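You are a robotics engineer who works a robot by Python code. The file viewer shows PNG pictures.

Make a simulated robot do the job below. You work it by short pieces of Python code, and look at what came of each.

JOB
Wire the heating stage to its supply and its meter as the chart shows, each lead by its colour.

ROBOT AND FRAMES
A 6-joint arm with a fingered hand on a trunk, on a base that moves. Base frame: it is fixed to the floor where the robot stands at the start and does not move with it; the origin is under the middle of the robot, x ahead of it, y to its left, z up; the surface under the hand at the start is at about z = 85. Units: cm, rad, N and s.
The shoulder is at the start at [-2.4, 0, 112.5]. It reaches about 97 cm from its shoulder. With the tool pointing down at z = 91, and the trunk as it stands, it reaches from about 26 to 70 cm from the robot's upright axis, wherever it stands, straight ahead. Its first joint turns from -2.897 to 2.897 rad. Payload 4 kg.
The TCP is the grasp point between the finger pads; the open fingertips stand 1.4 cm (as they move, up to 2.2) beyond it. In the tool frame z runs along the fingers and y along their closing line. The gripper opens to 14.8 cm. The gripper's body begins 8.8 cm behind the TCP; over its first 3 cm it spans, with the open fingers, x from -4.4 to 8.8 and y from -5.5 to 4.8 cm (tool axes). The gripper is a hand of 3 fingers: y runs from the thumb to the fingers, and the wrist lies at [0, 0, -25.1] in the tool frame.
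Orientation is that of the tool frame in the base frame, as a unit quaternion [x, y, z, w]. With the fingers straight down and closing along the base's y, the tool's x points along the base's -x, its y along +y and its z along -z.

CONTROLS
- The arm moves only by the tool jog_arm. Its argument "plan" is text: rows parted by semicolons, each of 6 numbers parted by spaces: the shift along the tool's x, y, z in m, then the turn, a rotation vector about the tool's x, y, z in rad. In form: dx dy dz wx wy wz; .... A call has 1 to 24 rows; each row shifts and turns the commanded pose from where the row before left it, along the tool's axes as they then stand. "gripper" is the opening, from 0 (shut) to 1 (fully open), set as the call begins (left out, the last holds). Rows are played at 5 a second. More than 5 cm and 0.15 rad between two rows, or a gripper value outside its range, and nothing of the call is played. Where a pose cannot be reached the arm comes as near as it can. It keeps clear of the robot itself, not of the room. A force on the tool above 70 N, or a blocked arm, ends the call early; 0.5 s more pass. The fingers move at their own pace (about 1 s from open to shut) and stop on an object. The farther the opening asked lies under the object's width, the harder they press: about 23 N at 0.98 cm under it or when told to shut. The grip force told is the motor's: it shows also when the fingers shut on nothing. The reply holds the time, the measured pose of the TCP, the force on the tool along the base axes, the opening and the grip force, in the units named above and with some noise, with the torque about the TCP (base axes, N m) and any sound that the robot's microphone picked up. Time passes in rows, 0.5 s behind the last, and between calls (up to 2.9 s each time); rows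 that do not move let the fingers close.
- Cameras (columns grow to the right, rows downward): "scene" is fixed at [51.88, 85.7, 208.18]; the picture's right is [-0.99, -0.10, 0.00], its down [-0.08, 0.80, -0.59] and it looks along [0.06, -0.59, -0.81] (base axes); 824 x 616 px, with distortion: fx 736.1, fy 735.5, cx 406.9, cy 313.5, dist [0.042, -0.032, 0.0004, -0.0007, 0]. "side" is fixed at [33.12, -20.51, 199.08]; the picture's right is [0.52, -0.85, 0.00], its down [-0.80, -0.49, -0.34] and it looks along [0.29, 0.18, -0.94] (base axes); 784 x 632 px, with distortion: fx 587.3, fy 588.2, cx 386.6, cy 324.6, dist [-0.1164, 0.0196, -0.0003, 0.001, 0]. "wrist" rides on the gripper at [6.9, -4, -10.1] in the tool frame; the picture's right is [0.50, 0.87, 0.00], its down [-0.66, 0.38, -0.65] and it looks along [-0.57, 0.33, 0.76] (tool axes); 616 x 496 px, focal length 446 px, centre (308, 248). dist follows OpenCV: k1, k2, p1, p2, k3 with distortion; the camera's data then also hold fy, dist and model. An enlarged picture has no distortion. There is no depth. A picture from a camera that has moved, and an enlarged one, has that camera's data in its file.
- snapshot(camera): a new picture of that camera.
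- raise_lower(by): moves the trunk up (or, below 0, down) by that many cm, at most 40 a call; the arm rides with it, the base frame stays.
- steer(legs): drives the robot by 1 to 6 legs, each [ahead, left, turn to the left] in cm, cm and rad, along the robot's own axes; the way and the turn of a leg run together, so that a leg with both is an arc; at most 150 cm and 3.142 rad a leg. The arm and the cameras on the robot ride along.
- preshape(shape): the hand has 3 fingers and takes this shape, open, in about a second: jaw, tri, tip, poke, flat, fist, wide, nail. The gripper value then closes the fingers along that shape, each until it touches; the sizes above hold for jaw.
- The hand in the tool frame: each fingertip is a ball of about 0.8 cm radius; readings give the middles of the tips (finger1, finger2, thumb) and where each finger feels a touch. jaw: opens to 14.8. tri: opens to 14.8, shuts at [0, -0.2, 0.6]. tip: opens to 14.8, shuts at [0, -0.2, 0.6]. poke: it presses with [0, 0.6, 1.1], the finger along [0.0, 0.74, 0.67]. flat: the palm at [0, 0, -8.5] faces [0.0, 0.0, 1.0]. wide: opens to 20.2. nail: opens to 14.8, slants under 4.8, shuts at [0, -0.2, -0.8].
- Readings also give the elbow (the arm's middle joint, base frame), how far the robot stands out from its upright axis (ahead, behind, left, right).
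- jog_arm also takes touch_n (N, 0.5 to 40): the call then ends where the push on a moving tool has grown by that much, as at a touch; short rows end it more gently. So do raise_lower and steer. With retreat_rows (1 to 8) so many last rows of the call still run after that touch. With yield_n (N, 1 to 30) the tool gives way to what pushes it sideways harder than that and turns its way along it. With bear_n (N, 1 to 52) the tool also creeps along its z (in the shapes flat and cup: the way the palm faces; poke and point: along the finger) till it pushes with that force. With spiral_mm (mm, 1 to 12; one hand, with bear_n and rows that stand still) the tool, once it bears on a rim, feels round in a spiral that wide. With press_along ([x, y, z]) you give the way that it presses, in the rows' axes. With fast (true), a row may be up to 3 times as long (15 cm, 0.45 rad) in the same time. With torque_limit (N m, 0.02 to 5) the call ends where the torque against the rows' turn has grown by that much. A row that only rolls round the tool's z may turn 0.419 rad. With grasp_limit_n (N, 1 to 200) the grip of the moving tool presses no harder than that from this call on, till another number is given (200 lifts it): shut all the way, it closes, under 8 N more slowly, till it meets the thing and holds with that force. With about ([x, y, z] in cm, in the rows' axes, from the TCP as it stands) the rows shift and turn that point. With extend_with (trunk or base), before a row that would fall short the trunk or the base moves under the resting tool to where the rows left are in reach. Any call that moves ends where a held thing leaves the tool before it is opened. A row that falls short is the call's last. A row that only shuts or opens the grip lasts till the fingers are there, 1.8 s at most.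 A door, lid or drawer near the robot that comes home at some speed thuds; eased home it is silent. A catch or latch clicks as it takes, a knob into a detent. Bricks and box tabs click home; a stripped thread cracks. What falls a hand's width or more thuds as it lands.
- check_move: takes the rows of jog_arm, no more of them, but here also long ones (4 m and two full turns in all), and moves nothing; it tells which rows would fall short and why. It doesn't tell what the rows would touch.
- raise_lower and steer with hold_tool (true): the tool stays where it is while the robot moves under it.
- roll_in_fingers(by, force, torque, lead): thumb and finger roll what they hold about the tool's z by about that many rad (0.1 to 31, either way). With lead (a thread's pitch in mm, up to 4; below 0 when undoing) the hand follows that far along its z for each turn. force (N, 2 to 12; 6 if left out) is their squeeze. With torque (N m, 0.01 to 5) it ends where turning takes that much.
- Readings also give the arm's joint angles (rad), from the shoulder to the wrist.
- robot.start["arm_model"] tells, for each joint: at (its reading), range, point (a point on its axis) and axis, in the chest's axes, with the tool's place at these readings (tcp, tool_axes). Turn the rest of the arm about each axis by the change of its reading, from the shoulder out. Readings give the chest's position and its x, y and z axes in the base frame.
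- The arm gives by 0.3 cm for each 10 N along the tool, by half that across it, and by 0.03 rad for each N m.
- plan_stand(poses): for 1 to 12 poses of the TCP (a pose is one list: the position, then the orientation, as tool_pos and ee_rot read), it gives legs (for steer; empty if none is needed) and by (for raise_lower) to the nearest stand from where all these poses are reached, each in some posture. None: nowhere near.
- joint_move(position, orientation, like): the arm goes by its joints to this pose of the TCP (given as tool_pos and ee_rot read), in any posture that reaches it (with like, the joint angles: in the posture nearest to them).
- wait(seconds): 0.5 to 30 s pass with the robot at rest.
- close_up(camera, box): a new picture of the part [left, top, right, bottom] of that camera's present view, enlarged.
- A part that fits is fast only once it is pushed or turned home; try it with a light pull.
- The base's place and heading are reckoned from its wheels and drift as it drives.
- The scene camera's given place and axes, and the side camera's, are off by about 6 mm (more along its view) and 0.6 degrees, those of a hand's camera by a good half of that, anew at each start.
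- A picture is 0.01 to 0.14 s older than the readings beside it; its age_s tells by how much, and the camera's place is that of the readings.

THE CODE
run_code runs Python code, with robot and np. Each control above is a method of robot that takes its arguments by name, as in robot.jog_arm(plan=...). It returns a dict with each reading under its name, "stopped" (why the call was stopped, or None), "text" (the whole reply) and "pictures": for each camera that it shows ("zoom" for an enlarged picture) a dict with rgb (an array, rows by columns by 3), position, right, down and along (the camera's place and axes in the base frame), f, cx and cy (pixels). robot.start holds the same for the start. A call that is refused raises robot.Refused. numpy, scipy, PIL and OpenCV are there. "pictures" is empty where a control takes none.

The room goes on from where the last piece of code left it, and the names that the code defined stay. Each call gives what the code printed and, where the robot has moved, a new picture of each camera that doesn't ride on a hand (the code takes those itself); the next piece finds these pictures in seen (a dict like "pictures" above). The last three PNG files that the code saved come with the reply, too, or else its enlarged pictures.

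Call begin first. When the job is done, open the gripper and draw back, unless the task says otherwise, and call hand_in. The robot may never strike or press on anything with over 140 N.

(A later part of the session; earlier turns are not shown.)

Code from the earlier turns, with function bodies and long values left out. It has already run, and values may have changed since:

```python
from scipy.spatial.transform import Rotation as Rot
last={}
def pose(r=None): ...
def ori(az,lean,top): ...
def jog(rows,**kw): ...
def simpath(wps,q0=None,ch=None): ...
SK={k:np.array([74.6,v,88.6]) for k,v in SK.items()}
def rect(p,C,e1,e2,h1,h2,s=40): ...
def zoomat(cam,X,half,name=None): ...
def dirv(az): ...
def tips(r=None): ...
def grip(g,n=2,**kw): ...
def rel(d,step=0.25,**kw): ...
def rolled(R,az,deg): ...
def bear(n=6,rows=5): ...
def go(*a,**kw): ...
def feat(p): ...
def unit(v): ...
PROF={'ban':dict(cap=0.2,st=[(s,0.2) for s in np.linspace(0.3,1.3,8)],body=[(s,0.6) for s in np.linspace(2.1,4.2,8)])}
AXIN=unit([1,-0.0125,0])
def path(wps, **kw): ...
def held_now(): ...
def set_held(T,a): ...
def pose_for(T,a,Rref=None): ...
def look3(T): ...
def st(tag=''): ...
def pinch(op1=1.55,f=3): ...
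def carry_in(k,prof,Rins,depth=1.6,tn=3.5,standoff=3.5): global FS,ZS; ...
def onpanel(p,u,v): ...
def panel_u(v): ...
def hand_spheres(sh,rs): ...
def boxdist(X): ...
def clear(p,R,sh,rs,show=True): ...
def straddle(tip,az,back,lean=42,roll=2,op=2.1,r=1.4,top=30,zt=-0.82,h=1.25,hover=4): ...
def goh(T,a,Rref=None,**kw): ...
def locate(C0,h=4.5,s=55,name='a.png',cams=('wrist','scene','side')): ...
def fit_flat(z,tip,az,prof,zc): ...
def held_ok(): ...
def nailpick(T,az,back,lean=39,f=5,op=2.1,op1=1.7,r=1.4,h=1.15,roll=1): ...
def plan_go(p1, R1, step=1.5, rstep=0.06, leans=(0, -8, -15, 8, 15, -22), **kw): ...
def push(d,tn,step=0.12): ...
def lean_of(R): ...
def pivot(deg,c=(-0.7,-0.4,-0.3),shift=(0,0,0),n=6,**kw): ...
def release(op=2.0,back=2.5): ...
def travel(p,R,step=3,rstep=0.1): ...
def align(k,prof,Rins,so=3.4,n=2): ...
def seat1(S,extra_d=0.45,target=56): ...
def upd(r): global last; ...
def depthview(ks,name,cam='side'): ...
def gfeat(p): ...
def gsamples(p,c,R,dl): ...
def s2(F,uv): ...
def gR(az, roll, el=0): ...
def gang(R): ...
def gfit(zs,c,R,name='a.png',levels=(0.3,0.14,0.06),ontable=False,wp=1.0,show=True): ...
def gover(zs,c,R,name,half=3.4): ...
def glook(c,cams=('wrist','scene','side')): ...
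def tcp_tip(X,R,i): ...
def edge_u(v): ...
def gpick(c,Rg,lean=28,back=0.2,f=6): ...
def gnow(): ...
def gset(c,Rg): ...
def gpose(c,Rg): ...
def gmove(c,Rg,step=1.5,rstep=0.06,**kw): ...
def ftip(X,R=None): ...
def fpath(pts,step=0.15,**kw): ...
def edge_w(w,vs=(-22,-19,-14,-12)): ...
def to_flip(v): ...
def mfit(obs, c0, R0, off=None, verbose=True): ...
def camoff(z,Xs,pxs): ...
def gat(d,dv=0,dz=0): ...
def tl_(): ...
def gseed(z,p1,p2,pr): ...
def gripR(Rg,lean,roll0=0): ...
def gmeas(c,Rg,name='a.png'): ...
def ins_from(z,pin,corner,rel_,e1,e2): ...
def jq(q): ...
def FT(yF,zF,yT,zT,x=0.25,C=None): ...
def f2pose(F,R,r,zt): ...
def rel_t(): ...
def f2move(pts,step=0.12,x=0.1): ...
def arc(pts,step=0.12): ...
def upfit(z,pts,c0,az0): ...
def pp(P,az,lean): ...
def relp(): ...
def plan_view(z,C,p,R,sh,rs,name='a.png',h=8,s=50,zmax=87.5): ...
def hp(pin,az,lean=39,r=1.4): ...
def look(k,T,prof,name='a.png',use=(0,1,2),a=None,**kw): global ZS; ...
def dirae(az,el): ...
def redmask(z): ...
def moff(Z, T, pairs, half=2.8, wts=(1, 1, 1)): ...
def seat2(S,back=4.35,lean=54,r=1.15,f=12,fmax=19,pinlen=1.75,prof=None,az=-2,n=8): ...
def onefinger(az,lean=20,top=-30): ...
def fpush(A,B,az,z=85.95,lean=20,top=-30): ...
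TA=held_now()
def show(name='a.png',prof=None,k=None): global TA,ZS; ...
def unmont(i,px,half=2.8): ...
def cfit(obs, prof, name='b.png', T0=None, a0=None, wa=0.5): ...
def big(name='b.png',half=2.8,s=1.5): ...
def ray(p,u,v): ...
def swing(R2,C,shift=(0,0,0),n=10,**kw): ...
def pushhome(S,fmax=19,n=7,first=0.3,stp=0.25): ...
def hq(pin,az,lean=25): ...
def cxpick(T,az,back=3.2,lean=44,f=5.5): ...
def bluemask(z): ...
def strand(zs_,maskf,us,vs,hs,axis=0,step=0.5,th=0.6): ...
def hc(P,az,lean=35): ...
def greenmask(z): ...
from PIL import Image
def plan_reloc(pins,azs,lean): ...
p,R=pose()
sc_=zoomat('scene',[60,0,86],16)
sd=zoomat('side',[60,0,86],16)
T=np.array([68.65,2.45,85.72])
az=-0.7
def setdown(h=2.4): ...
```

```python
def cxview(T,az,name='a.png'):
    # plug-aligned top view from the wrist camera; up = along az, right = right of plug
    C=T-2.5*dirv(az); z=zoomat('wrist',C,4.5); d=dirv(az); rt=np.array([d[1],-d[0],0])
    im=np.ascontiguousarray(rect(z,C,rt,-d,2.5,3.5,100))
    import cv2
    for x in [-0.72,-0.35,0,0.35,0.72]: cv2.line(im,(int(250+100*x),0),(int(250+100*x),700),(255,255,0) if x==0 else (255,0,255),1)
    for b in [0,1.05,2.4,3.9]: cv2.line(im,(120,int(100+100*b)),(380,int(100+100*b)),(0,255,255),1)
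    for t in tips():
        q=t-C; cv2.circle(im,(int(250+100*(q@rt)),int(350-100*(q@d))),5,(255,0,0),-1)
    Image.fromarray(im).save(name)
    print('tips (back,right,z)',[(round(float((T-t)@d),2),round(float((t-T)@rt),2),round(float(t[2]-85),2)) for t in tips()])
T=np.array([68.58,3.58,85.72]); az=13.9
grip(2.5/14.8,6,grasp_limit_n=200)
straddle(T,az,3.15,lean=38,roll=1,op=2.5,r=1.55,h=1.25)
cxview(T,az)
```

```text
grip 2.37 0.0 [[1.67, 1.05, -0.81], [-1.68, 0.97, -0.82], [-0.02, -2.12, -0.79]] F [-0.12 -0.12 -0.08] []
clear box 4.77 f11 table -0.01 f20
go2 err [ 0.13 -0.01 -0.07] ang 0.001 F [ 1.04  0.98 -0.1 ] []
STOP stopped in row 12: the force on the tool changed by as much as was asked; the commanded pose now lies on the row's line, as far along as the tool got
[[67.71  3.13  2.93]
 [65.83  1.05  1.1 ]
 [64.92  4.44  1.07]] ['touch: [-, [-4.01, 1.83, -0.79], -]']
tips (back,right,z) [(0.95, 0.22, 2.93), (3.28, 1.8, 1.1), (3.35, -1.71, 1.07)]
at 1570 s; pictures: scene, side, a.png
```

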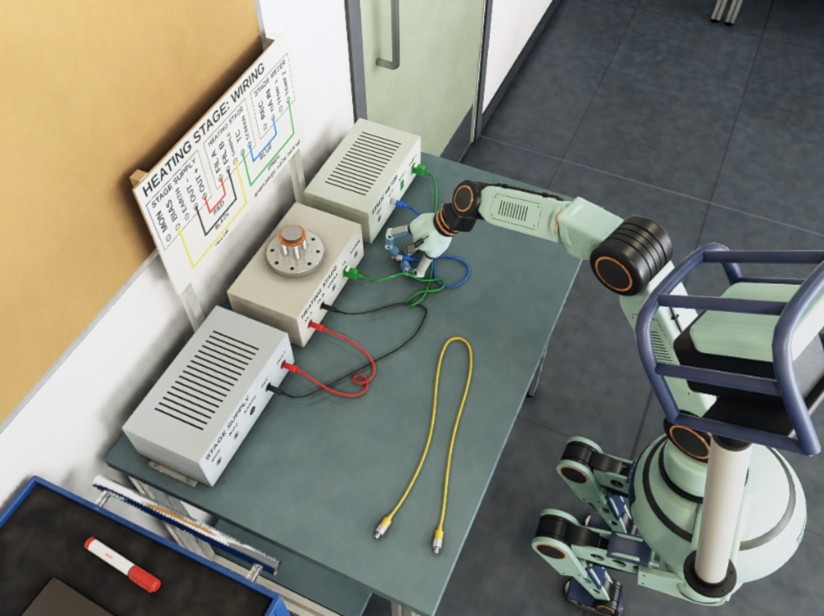

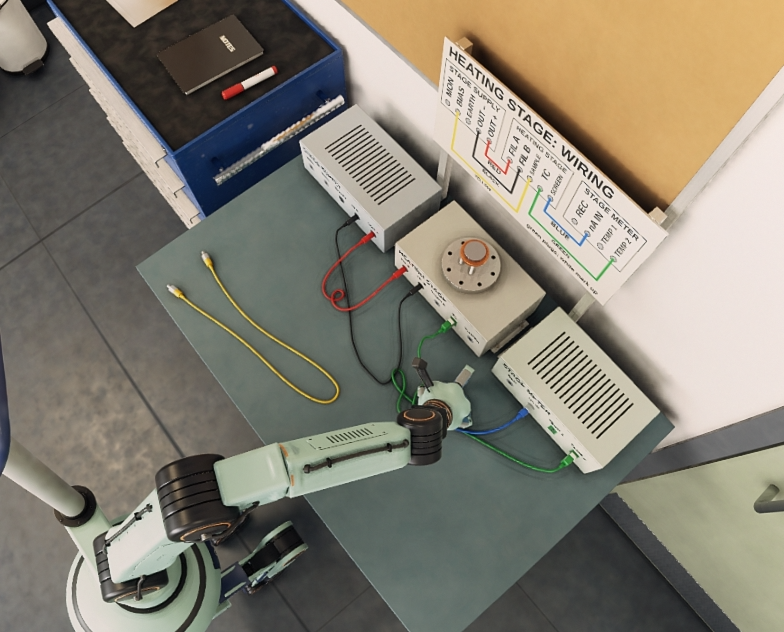

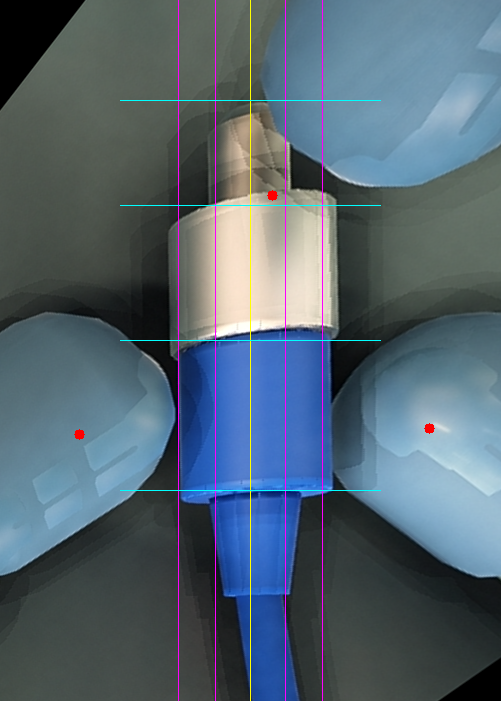

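```python
def cxclose(T,az,dyaw=0,dlat=0,dfw=0,f=5.5):
    d=dirv(az); rt=np.array([d[1],-d[0],0])
    if dyaw or dlat or dfw:
        p,R=pose(); C=tips()[1:].mean(0); Q=Rot.from_euler('z',dyaw,degrees=True).as_matrix()
        p2=C+Q@(p-C)+dlat*rt+dfw*d
        path([(p+[0,0,0.35],R,0.5,1),(p2+[0,0,0.35],Q@R,0.2,0.04)])
        rel([0,0,-0.5],step=0.12,touch_n=3,quiet=True)
    jog([np.zeros(6)]*4,gripper=2.05/14.8); r=bear(5,4)
    if r['stopped']: bear(5,4)
    grip(0,6,grasp_limit_n=f); held_ok()
    cxview(T,az,'b.png')
    set_held(T,dirv(az))
    p,R=pose(); path([(p+[0,0,1.2],R,0.4,1),(p+[0,0,2.4],R,0.8,1)]); st('lifted'); print(last['fingertips'])
    return show('a.png',PROF['cx'])
Z=cxclose(T,az,dyaw=4,dfw=0.1)
```

```text
bear [66.66  3.33 85.98] [[1.58, 0.94, -0.97], [-1.54, 1.03, -0.71], [0.05, -1.81, -0.79]] [87.87 86.02 86.1 ] [0.41 0.69 3.32] 0.1 ['touch: [-, [-3.72, 1.75, -0.82], [-0.5, -4.04, -0.74]]']
grip 1.07 5.9 [[0.95, 0.43, -0.97], [-1.27, 0.96, -0.8], [0.04, -1.33, -0.78]] F [-0.29 -0.68  4.02] ['touch: [[0.27, 0.39, -0.28], [-1.03, 0.29, -0.18], [-0.48, -0.86, -0.22]]']
tips (back,right,z) [(1.65, -0.25, 2.29), (2.75, 1.38, 1.12), (2.93, -1.25, 1.13)]
lifted t 1577.3 tip [68.55  3.58 87.96] op 1.07 3.5 F [-0.44  0.06  1.2 ] [[0.51, 0.38, -0.12], [-0.94, 0.18, -0.39], [-0.39, -0.78, -0.36]] None
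[[1.04, 0.6, -0.89], [-1.26, 0.77, -0.81], [0.04, -1.33, -0.78]]
at 1577 s; pictures: scene, side, b.png, a.png
```

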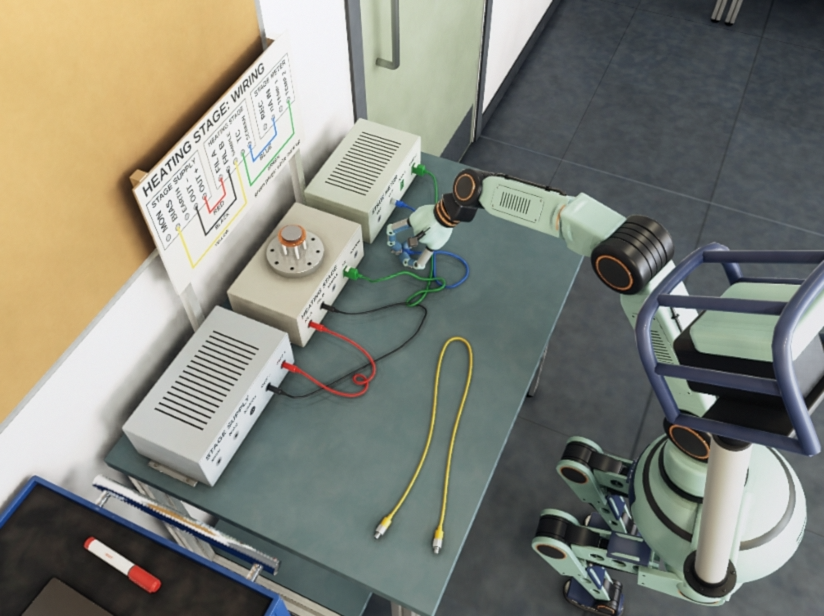

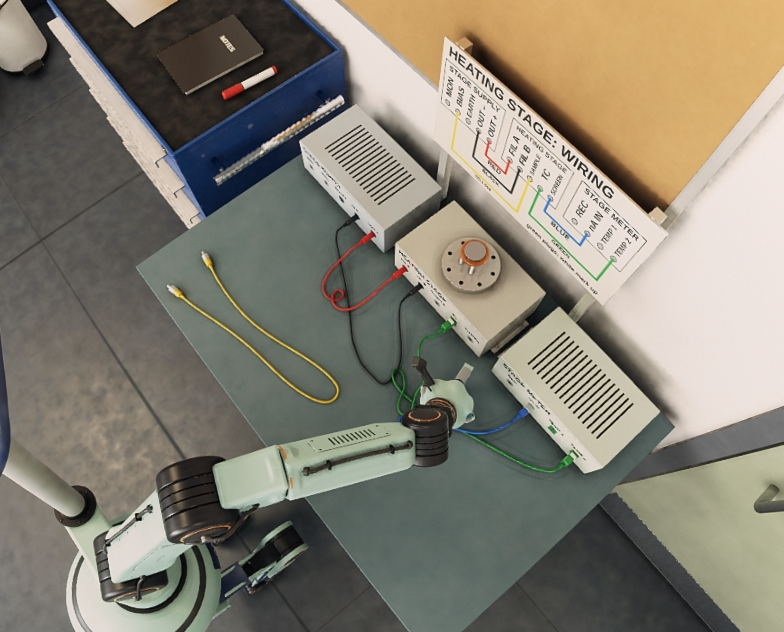

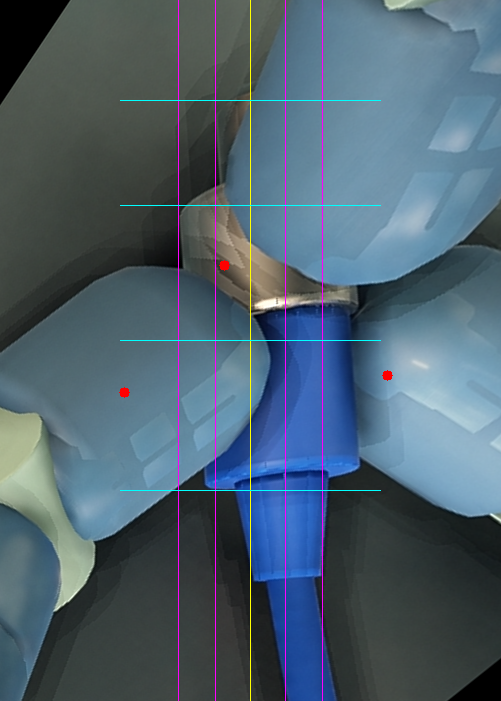

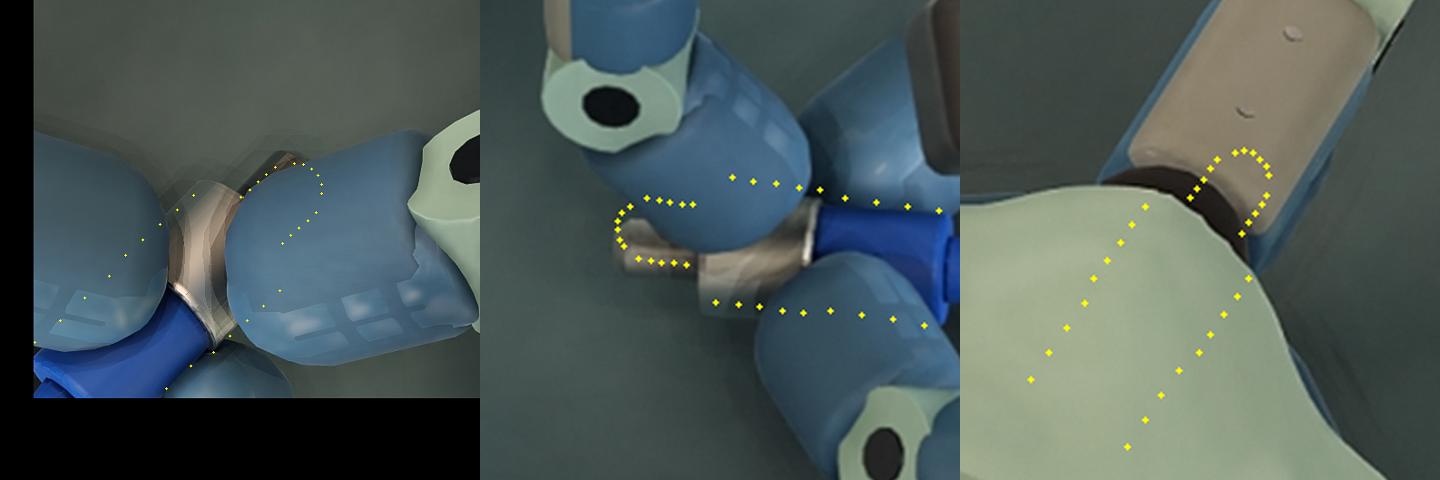

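```python
S=SK['SCREEN']
Rref=rolled(ori(0,45,30),0,-12)
T0,a0=held_now()
a1=unit(AXIN+[0,0,-0.05])
p3,R3=pose_for(S-2.4*AXIN,a1,Rref)
p2=p3+[-0.5,0,2.2]; p1=p3+[-2.0,-3.0,2.2]
print('lean',lean_of(R3)); clear(p3,R3,'nail',1.3); clear(p3+3.1*AXIN,R3,'nail',1.3)
ok,qs=simpath([(p1,R3),(p2,R3),(p3,R3)]); print(ok,qs[-1],np.abs(np.diff(qs,axis=0)).max()); assert ok
path([(p1,R3,1.4,0.1),(p2,R3,1.3,1),(p3,R3,0.8,1)]); st('standoff')
Z=show('a.png',PROF['cx'],'SCREEN'); big('b.png')
```

```text
lean 35.66121103355542
clear box 1.16 f11 table 2.89 th0
clear box -1.88 f11 table 2.89 th0
True [ 0.1   0.34  0.    1.29 -0.08  0.65  0.88] 0.07931737975329234
standoff t 1579.8 tip [72.38  8.48 88.78] op 0.93 3.9 F [ 0.16 -0.47  0.6 ] [[0.28, 0.27, -0.25], [-0.98, 0.17, -0.35], [-0.39, -0.86, -0.3]] None
wrist shift [-0.01 -0.06  0.04] 0.88
scene shift [-0.03 -0.03  0.01] 0.89
side shift [-0.02 -0.04 -0.01] 0.89
at 1580 s; pictures: scene, side, a.png, b.png
```

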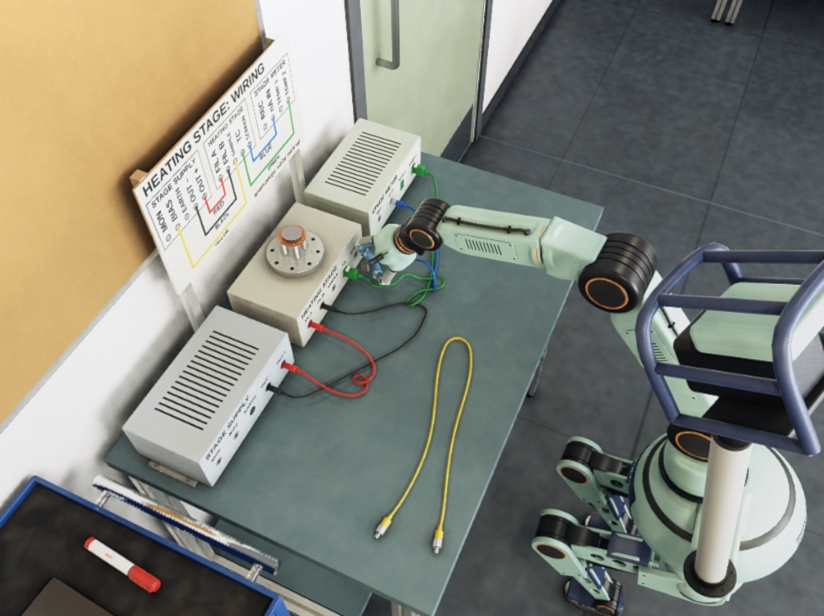

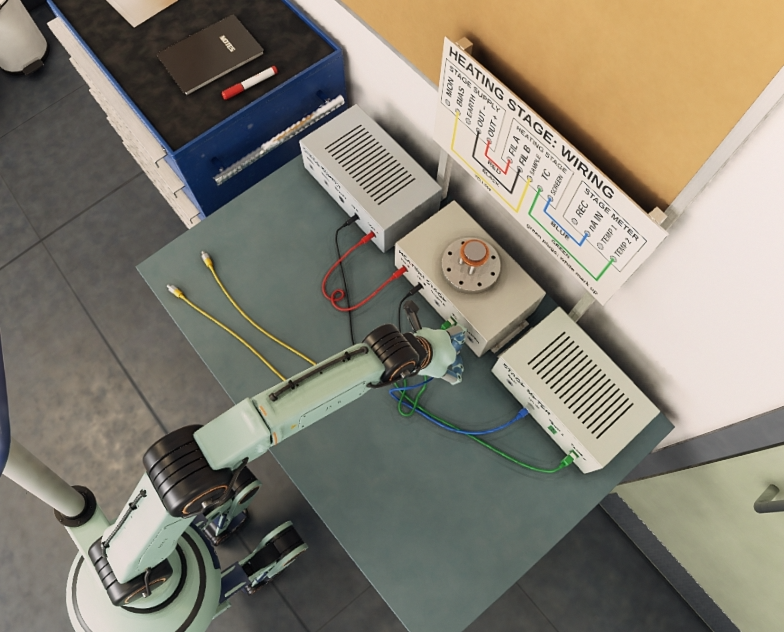

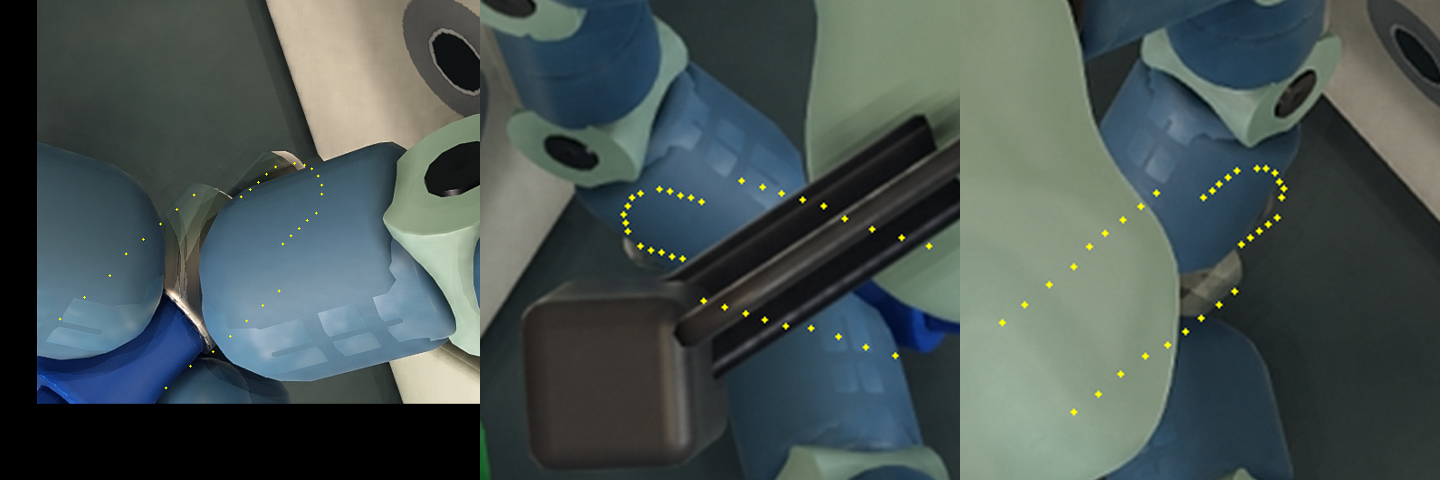

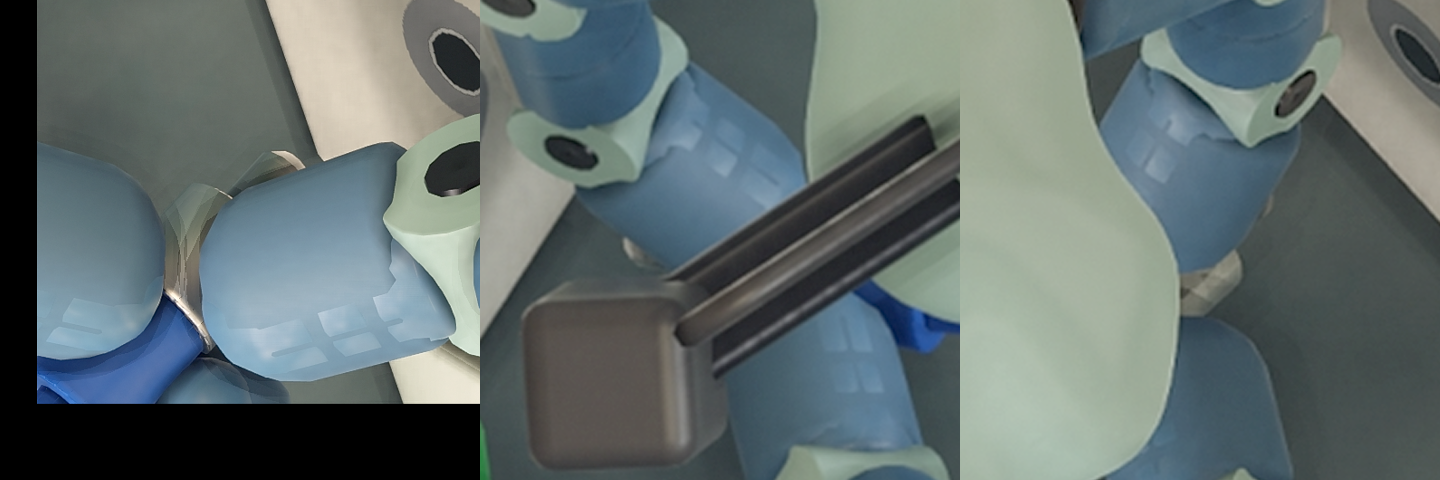

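```python
im=Image.open('b.png'); 
im.crop((30,120,330,410)).resize((900,870),Image.LANCZOS).save('c.png')
obs=[(0,(250,166),('sil',0.35)),(0,(270,153),('sil',0.35)),(0,(168,292),('rim',2.4,0.725)),(0,(207,346),('rim',2.4,0.725)),(0,(196,186),('rim',1.05,0.725)),(0,(170,384),('sil',0.685)),(0,(44,360),('rim',3.9,0.685)),(0,(130,400),('rim',3.9,0.685)),
(1,(645,266),('sil',0.35)),(1,(626,250),('rim',0.1,0.35)),(1,(925,351),('rim',3.9,0.685)),
(2,(1225,296),('sil',0.725)),(2,(1200,315),('sil',0.725)),(2,(1242,278),('rim',1.05,0.725))]
T,a=cfit(obs,PROF['cx'],'b.png'); print(TA)
```

```text
cfit tip [72.47  8.58 88.53] az 1.0 el -8.4 res [ 0.01 -0.05  0.17  0.    0.01 -0.05  0.04  0.23  0.01  0.05  0.07 -0.   -0.02  0.  ]
(array([72.38,  8.48, 88.78]), array([ 1.  , -0.01, -0.05]))
at 1580 s; pictures: c.png, b.png
```

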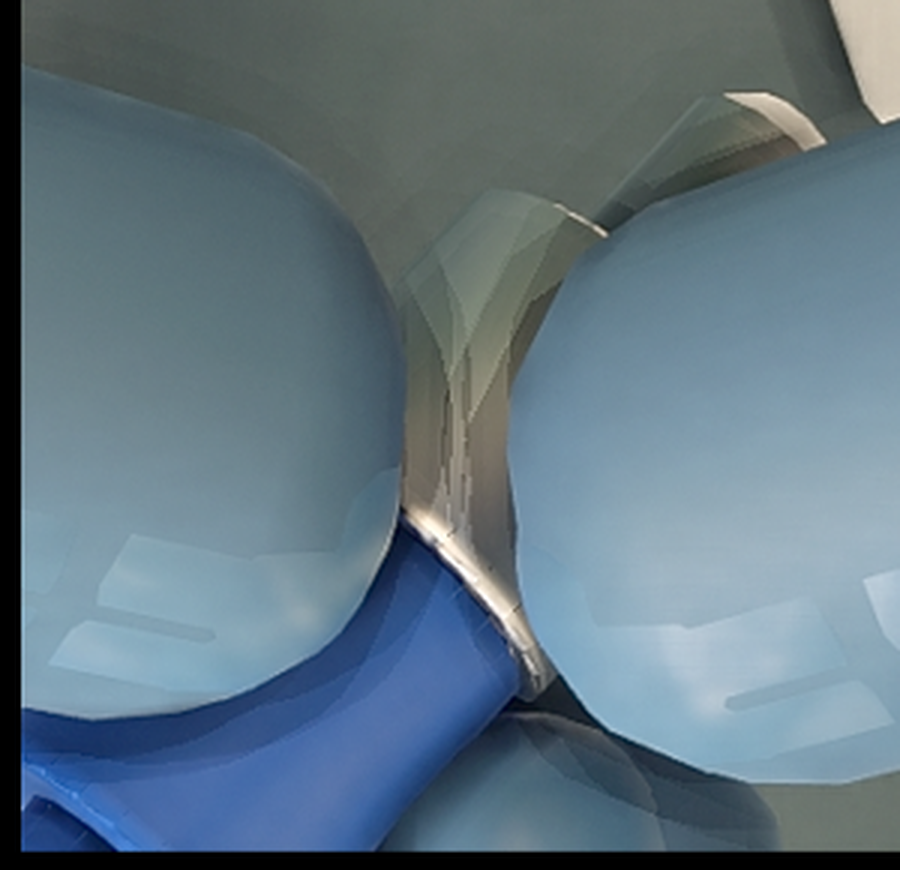

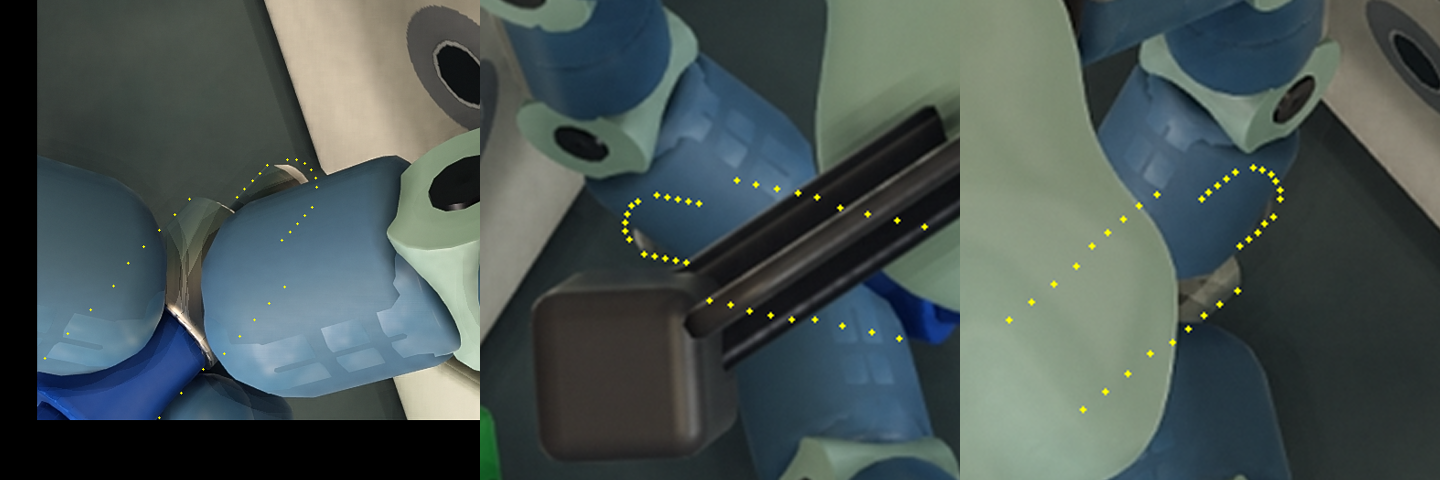

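```python
T=T-0.1*a; set_held(T,a)
for el in [0,3,6,9,12,15]:
    aa=unit(AXIN+[0,0,np.tan(np.radians(el))]); p,R=pose_for(S+0.5*AXIN,aa,Rref)
    print(el,round(lean_of(R),1),end=' '); clear(p,R,'nail',1.15); print('   ',simpath([(p,R)])[1][-1])
```

```text
0 43.8 clear box -0.98 f10 table 2.58 th0
    [ 0.09  0.36  0.    1.33 -0.16  0.46  1.  ]
3 46.7 clear box -0.80 f10 table 2.36 th0
    [ 0.09  0.34  0.    1.39 -0.2   0.36  1.04]
6 49.7 clear box -0.63 f10 table 2.15 th0
    [ 0.09  0.33  0.    1.45 -0.25  0.27  1.1 ]
9 52.6 clear box -0.45 f10 table 1.94 th0
    [ 0.09  0.32  0.    1.5  -0.37  0.18  1.22]
12 55.6 clear box -0.28 f10 table 1.73 th0
    [ 0.09  0.31  0.    1.55 -0.7   0.1   1.56]
15 58.5 clear box -0.12 f10 table 1.52 th0
    [ 0.1   0.31  0.    1.59 -1.85  0.06  2.72]
at 1580 s; pictures: none, as the robot has not moved
```

```python
p,R=pose()
pd,Rd=pose_for(np.array([68.8,3.2,85.75]),unit(dirv(6)+[0,0,-0.06]),rolled(ori(8,36,30),8,1))
print(lean_of(Rd)); clear(pd,Rd,'nail',1.3)
W=[(p+[-1.5,-2.5,0.6],R),(pd+[0,0,2.2],Rd),(pd+[0,0,0.6],Rd)]
ok,qs=simpath(W); assert ok
path([(W[0][0],R,1.3,1),(W[1][0],Rd,1.2,0.1),(W[2][0],Rd,0.6,1)]); st('back')
rel([0,0,-0.9],step=0.2,touch_n=2.5,quiet=True); st('down')
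grip(2.6/14.8,4,grasp_limit_n=200)
p,R=pose(); path([(p+[0,0,1.5],R,0.5,1),(p+[0,0,6],R,1.5,1)])
grip(7.5/14.8,4)
zz=locate([67,3,85.72],h=4,s=62)
```

```text
39.27343772974486
clear box 5.20 f10 table 0.19 f20
back t 1582.3 tip [68.75  3.22 86.41] op 0.92 4.2 F [-0.09 -0.03 -0.9 ] [[0.32, 0.38, -0.28], [-1.02, 0.2, -0.35], [-0.46, -0.78, -0.3]] None
STOP stopped in row 5: the force on the tool changed by as much as was asked; the commanded pose now lies on the row's line, as far along as the tool got
down t 1584.0 tip [68.65  3.22 85.66] op 0.81 4.5 F [-0.22  0.66  0.  ] [[0.22, 0.3, -0.28], [-0.96, 0.35, -0.14], [-0.41, -0.75, -0.22]] stopped in row 5: the force on the tool changed by as much as was asked; the commanded pose now lies on the row's line, as far along as the tool got
grip 2.63 0.0 [[1.83, 1.04, -0.8], [-1.88, 1.1, -0.74], [0.0, -2.19, -0.79]] F [ 0.24 -0.15  2.41] ['touch: [-, [-4.25, 1.88, -0.84], [-0.49, -4.53, -0.76]]']
grip 7.4 0.2 [[3.88, 2.14, 0.59], [-3.9, 2.33, 0.47], [0.02, -4.63, 0.63]] F [-0.03 -0.   -0.16] []
at 1589 s; pictures: scene, side, a.png
```

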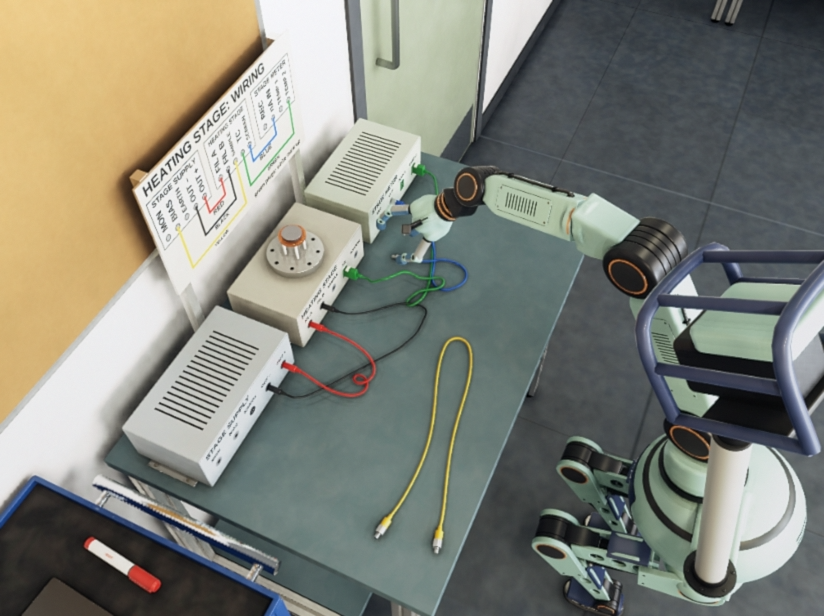

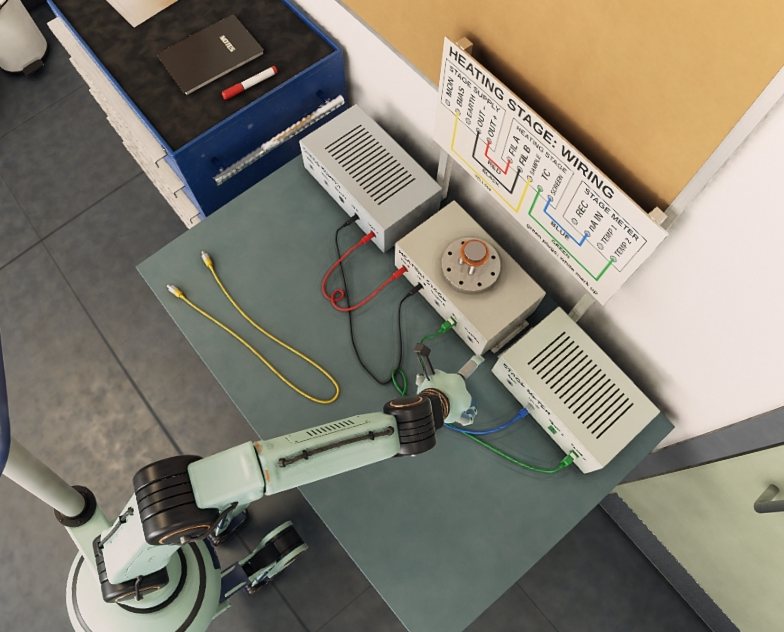

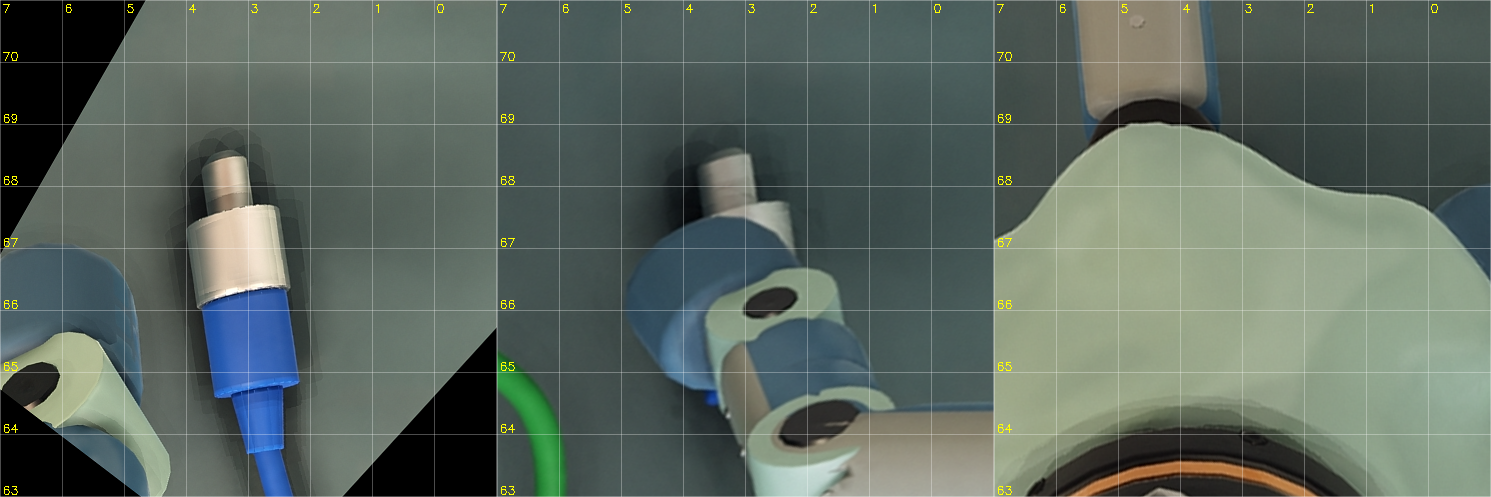

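```python
T=np.array([68.58,3.42,85.72]); az=8.0
grip(2.5/14.8,6,grasp_limit_n=200)
straddle(T,az+2,3.4,lean=39,roll=1,op=2.5,r=1.55,h=1.25) if False else None
Tq=T-3.4*dirv(az)+3.4*dirv(az+2)
straddle(Tq,az+2,3.4,lean=39,roll=1,op=2.5,r=1.55,h=1.25)
cxview(T,az)
```

```text
grip 2.54 0.1 [[1.81, 1.04, -0.78], [-1.82, 1.1, -0.81], [-0.04, -2.11, -0.8]] F [0.06 0.08 0.06] []
clear box 5.16 f10 table -0.04 f20
go2 err [-0.03 -0.04 -0.28] ang 0.005 F [-0.44  0.7   0.  ] []
STOP stopped in row 10: the force on the tool changed by as much as was asked; the commanded pose now lies on the row's line, as far along as the tool got
[[67.41  3.27  3.1 ]
 [65.33  1.19  1.12]
 [64.64  4.65  1.15]] ['touch: [-, [-4.01, 1.86, -0.81], -]']
tips (back,right,z) [(1.18, -0.01, 3.1), (3.53, 1.75, 1.12), (3.73, -1.76, 1.15)]
at 1597 s; pictures: scene, side, a.png
```

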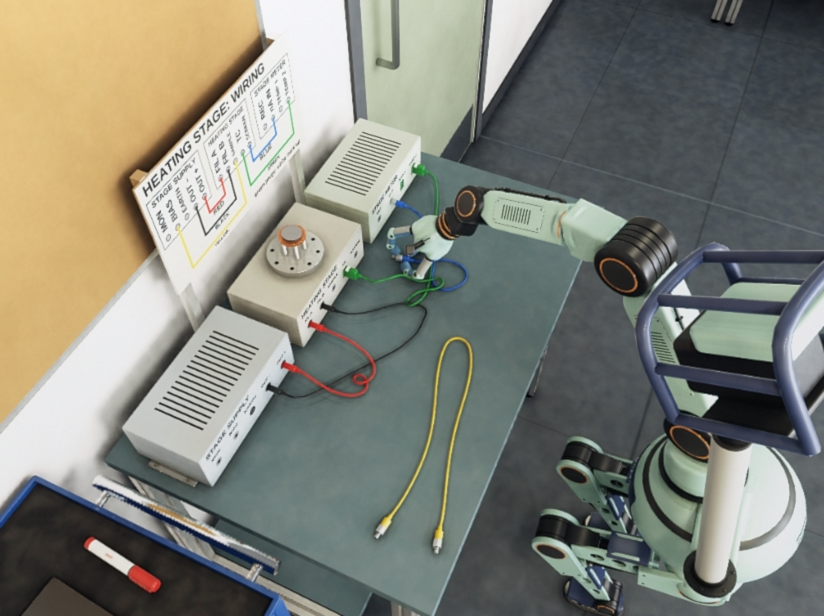

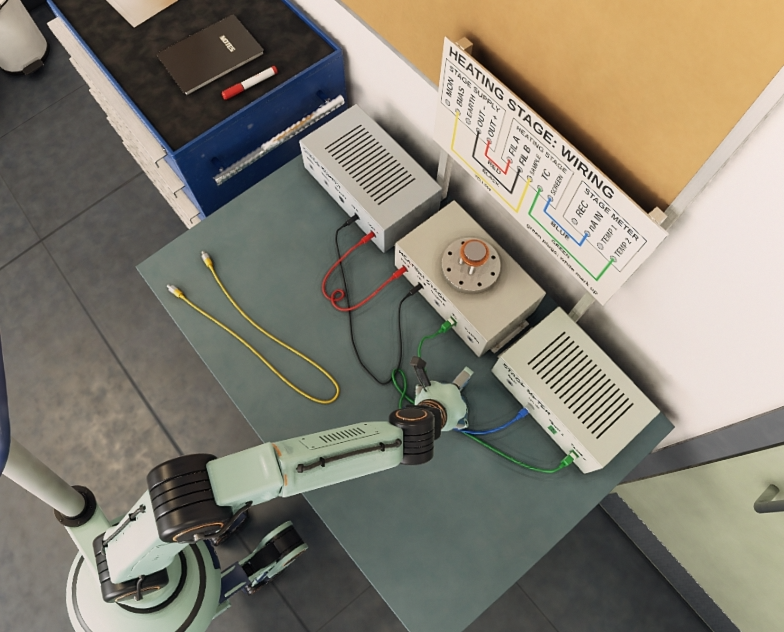

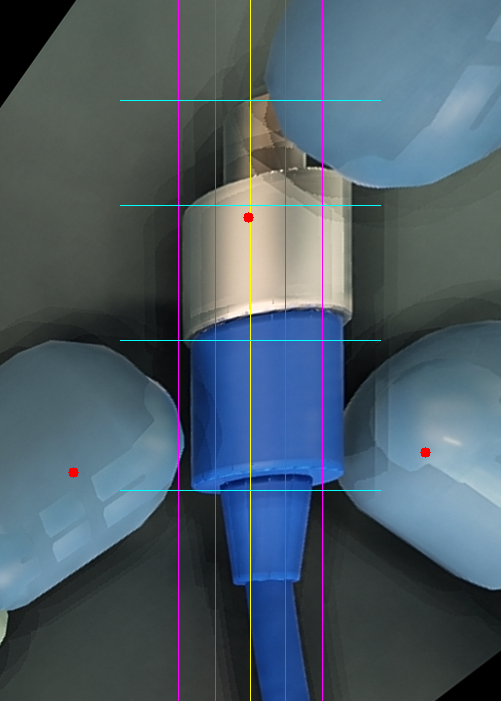

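```python
Z=cxclose(T,az)
```

```text
bear [66.28  3.02 86.  ] [[1.56, 0.94, -0.77], [-1.55, 1.05, -0.83], [0.06, -1.84, -0.77]] [87.74 86.11 86.08] [-0.89 -0.42  3.66] 0.0 ['touch: [-, [-3.82, 1.72, -0.79], -]']
grip 1.11 5.6 [[0.84, 0.33, -1.09], [-1.29, 0.85, -0.84], [0.0, -1.35, -0.79]] F [-0.02 -0.51  4.23] ['touch: [[0.27, 0.3, -0.38], [-1.05, 0.19, -0.2], [-0.5, -0.92, -0.17]]']
tips (back,right,z) [(2.18, -0.16, 2.39), (3.2, 1.37, 1.17), (3.24, -1.18, 1.19)]
lifted t 1602.5 tip [68.53  3.41 87.77] op 0.94 3.3 F [ 0.22 -0.66  0.6 ] [[0.25, 0.26, -0.25], [-1.06, 0.17, -0.15], [-0.58, -0.98, -0.19]] None
[[0.84, 0.33, -1.09], [-1.14, 0.94, -0.85], [0.0, -1.35, -0.79]]
at 1603 s; pictures: scene, side, b.png, a.png
```

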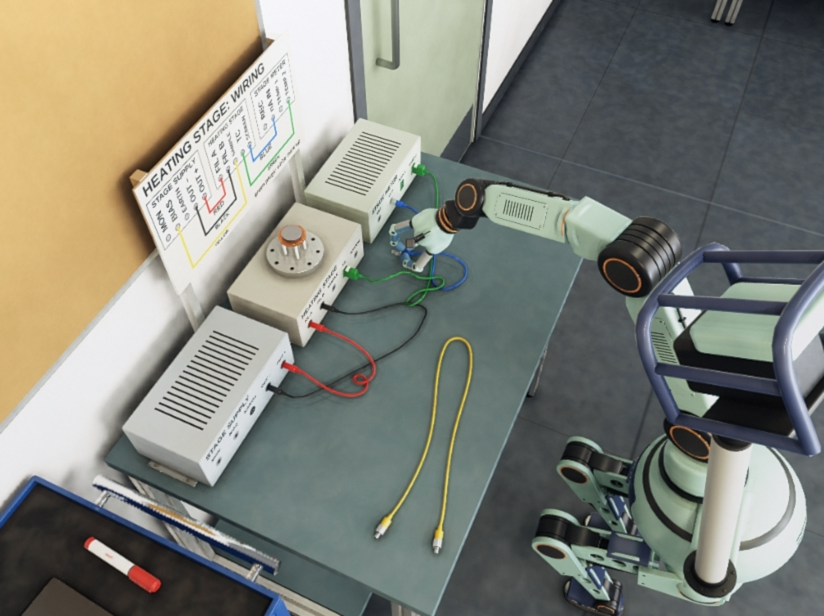

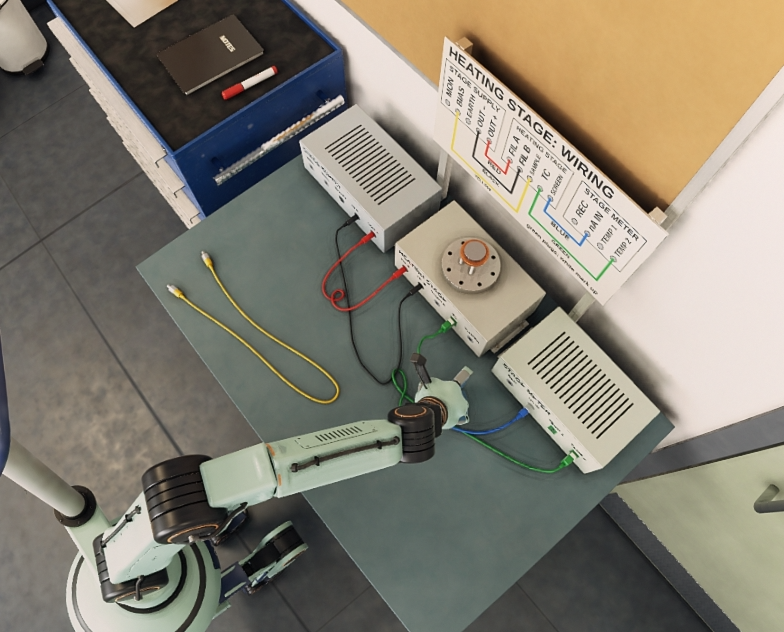

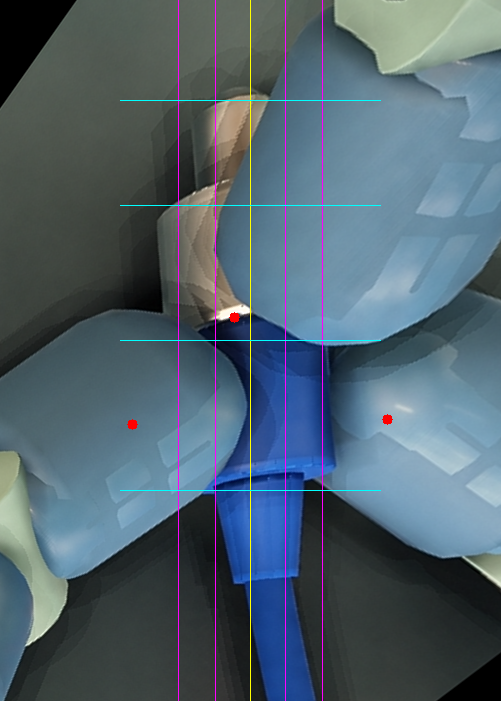

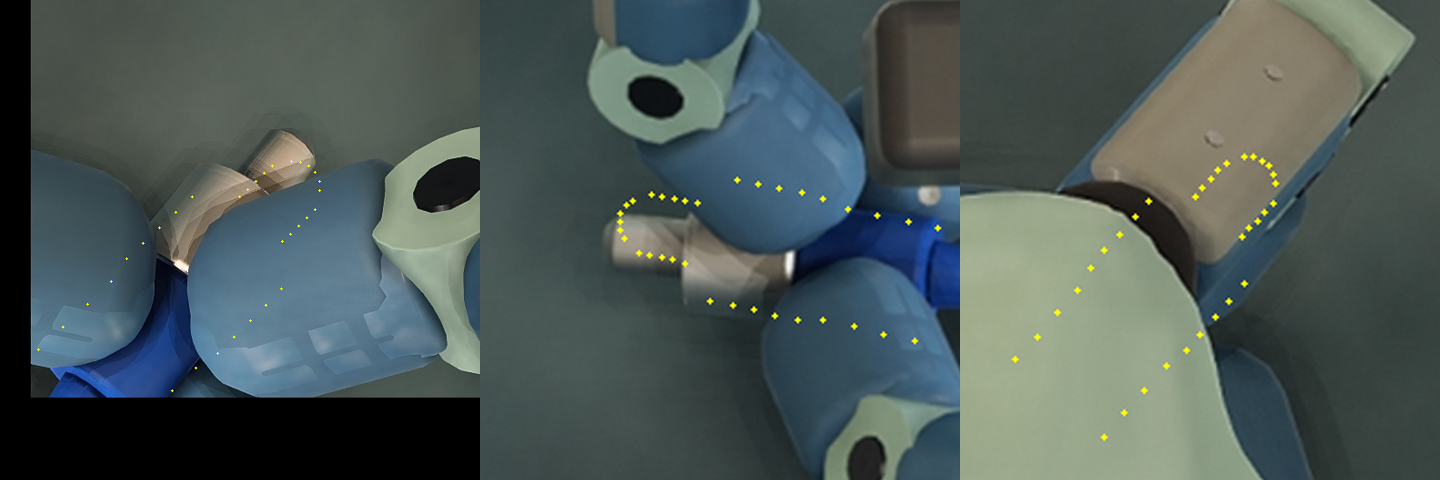

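```python
T0,a0=held_now()
set_held(T0+0.15*a0+0.25*dirv(98)+[0,0,-0.1],dirae(12,-5))
Rref=rolled(ori(0,45,30),0,-14)
p3,R3=pose_for(S-2.2*AXIN,unit(AXIN+[0,0,0.04]),Rref)
p2=p3+[-0.5,0,2.2]; p1=p3+[-2.0,-3.0,2.2]
print('lean',lean_of(R3)); clear(p3,R3,'nail',1.15); clear(p3+2.7*AXIN,R3,'nail',1.15)
ok,qs=simpath([(p1,R3),(p2,R3),(p3,R3)]); print(ok,qs[-1],np.abs(np.diff(qs,axis=0)).max()); assert ok
path([(p1,R3,1.4,0.1),(p2,R3,1.3,1),(p3,R3,0.8,1)]); st('standoff')
Z=show('a.png',PROF['cx'],'SCREEN'); big('b.png')
```

```text
lean 48.39491723164237
clear box 2.39 f10 table 2.20 th0
clear box -0.31 f10 table 2.20 th0
True [ 0.07  0.26  0.    1.55 -0.52  0.3   1.38] 0.15821036898275476
standoff t 1604.9 tip [72.49  8.52 88.97] op 0.92 3.4 F [-0.82 -0.06  0.1 ] [[0.19, 0.31, -0.25], [-1.02, 0.21, -0.25], [-0.5, -0.87, -0.34]] None
wrist shift [0.03 0.02 0.  ] 0.89
scene shift [-0.02 -0.01 -0.  ] 0.9
side shift [-0.01 -0.03 -0.01] 0.89
at 1605 s; pictures: scene, side, a.png, b.png
```

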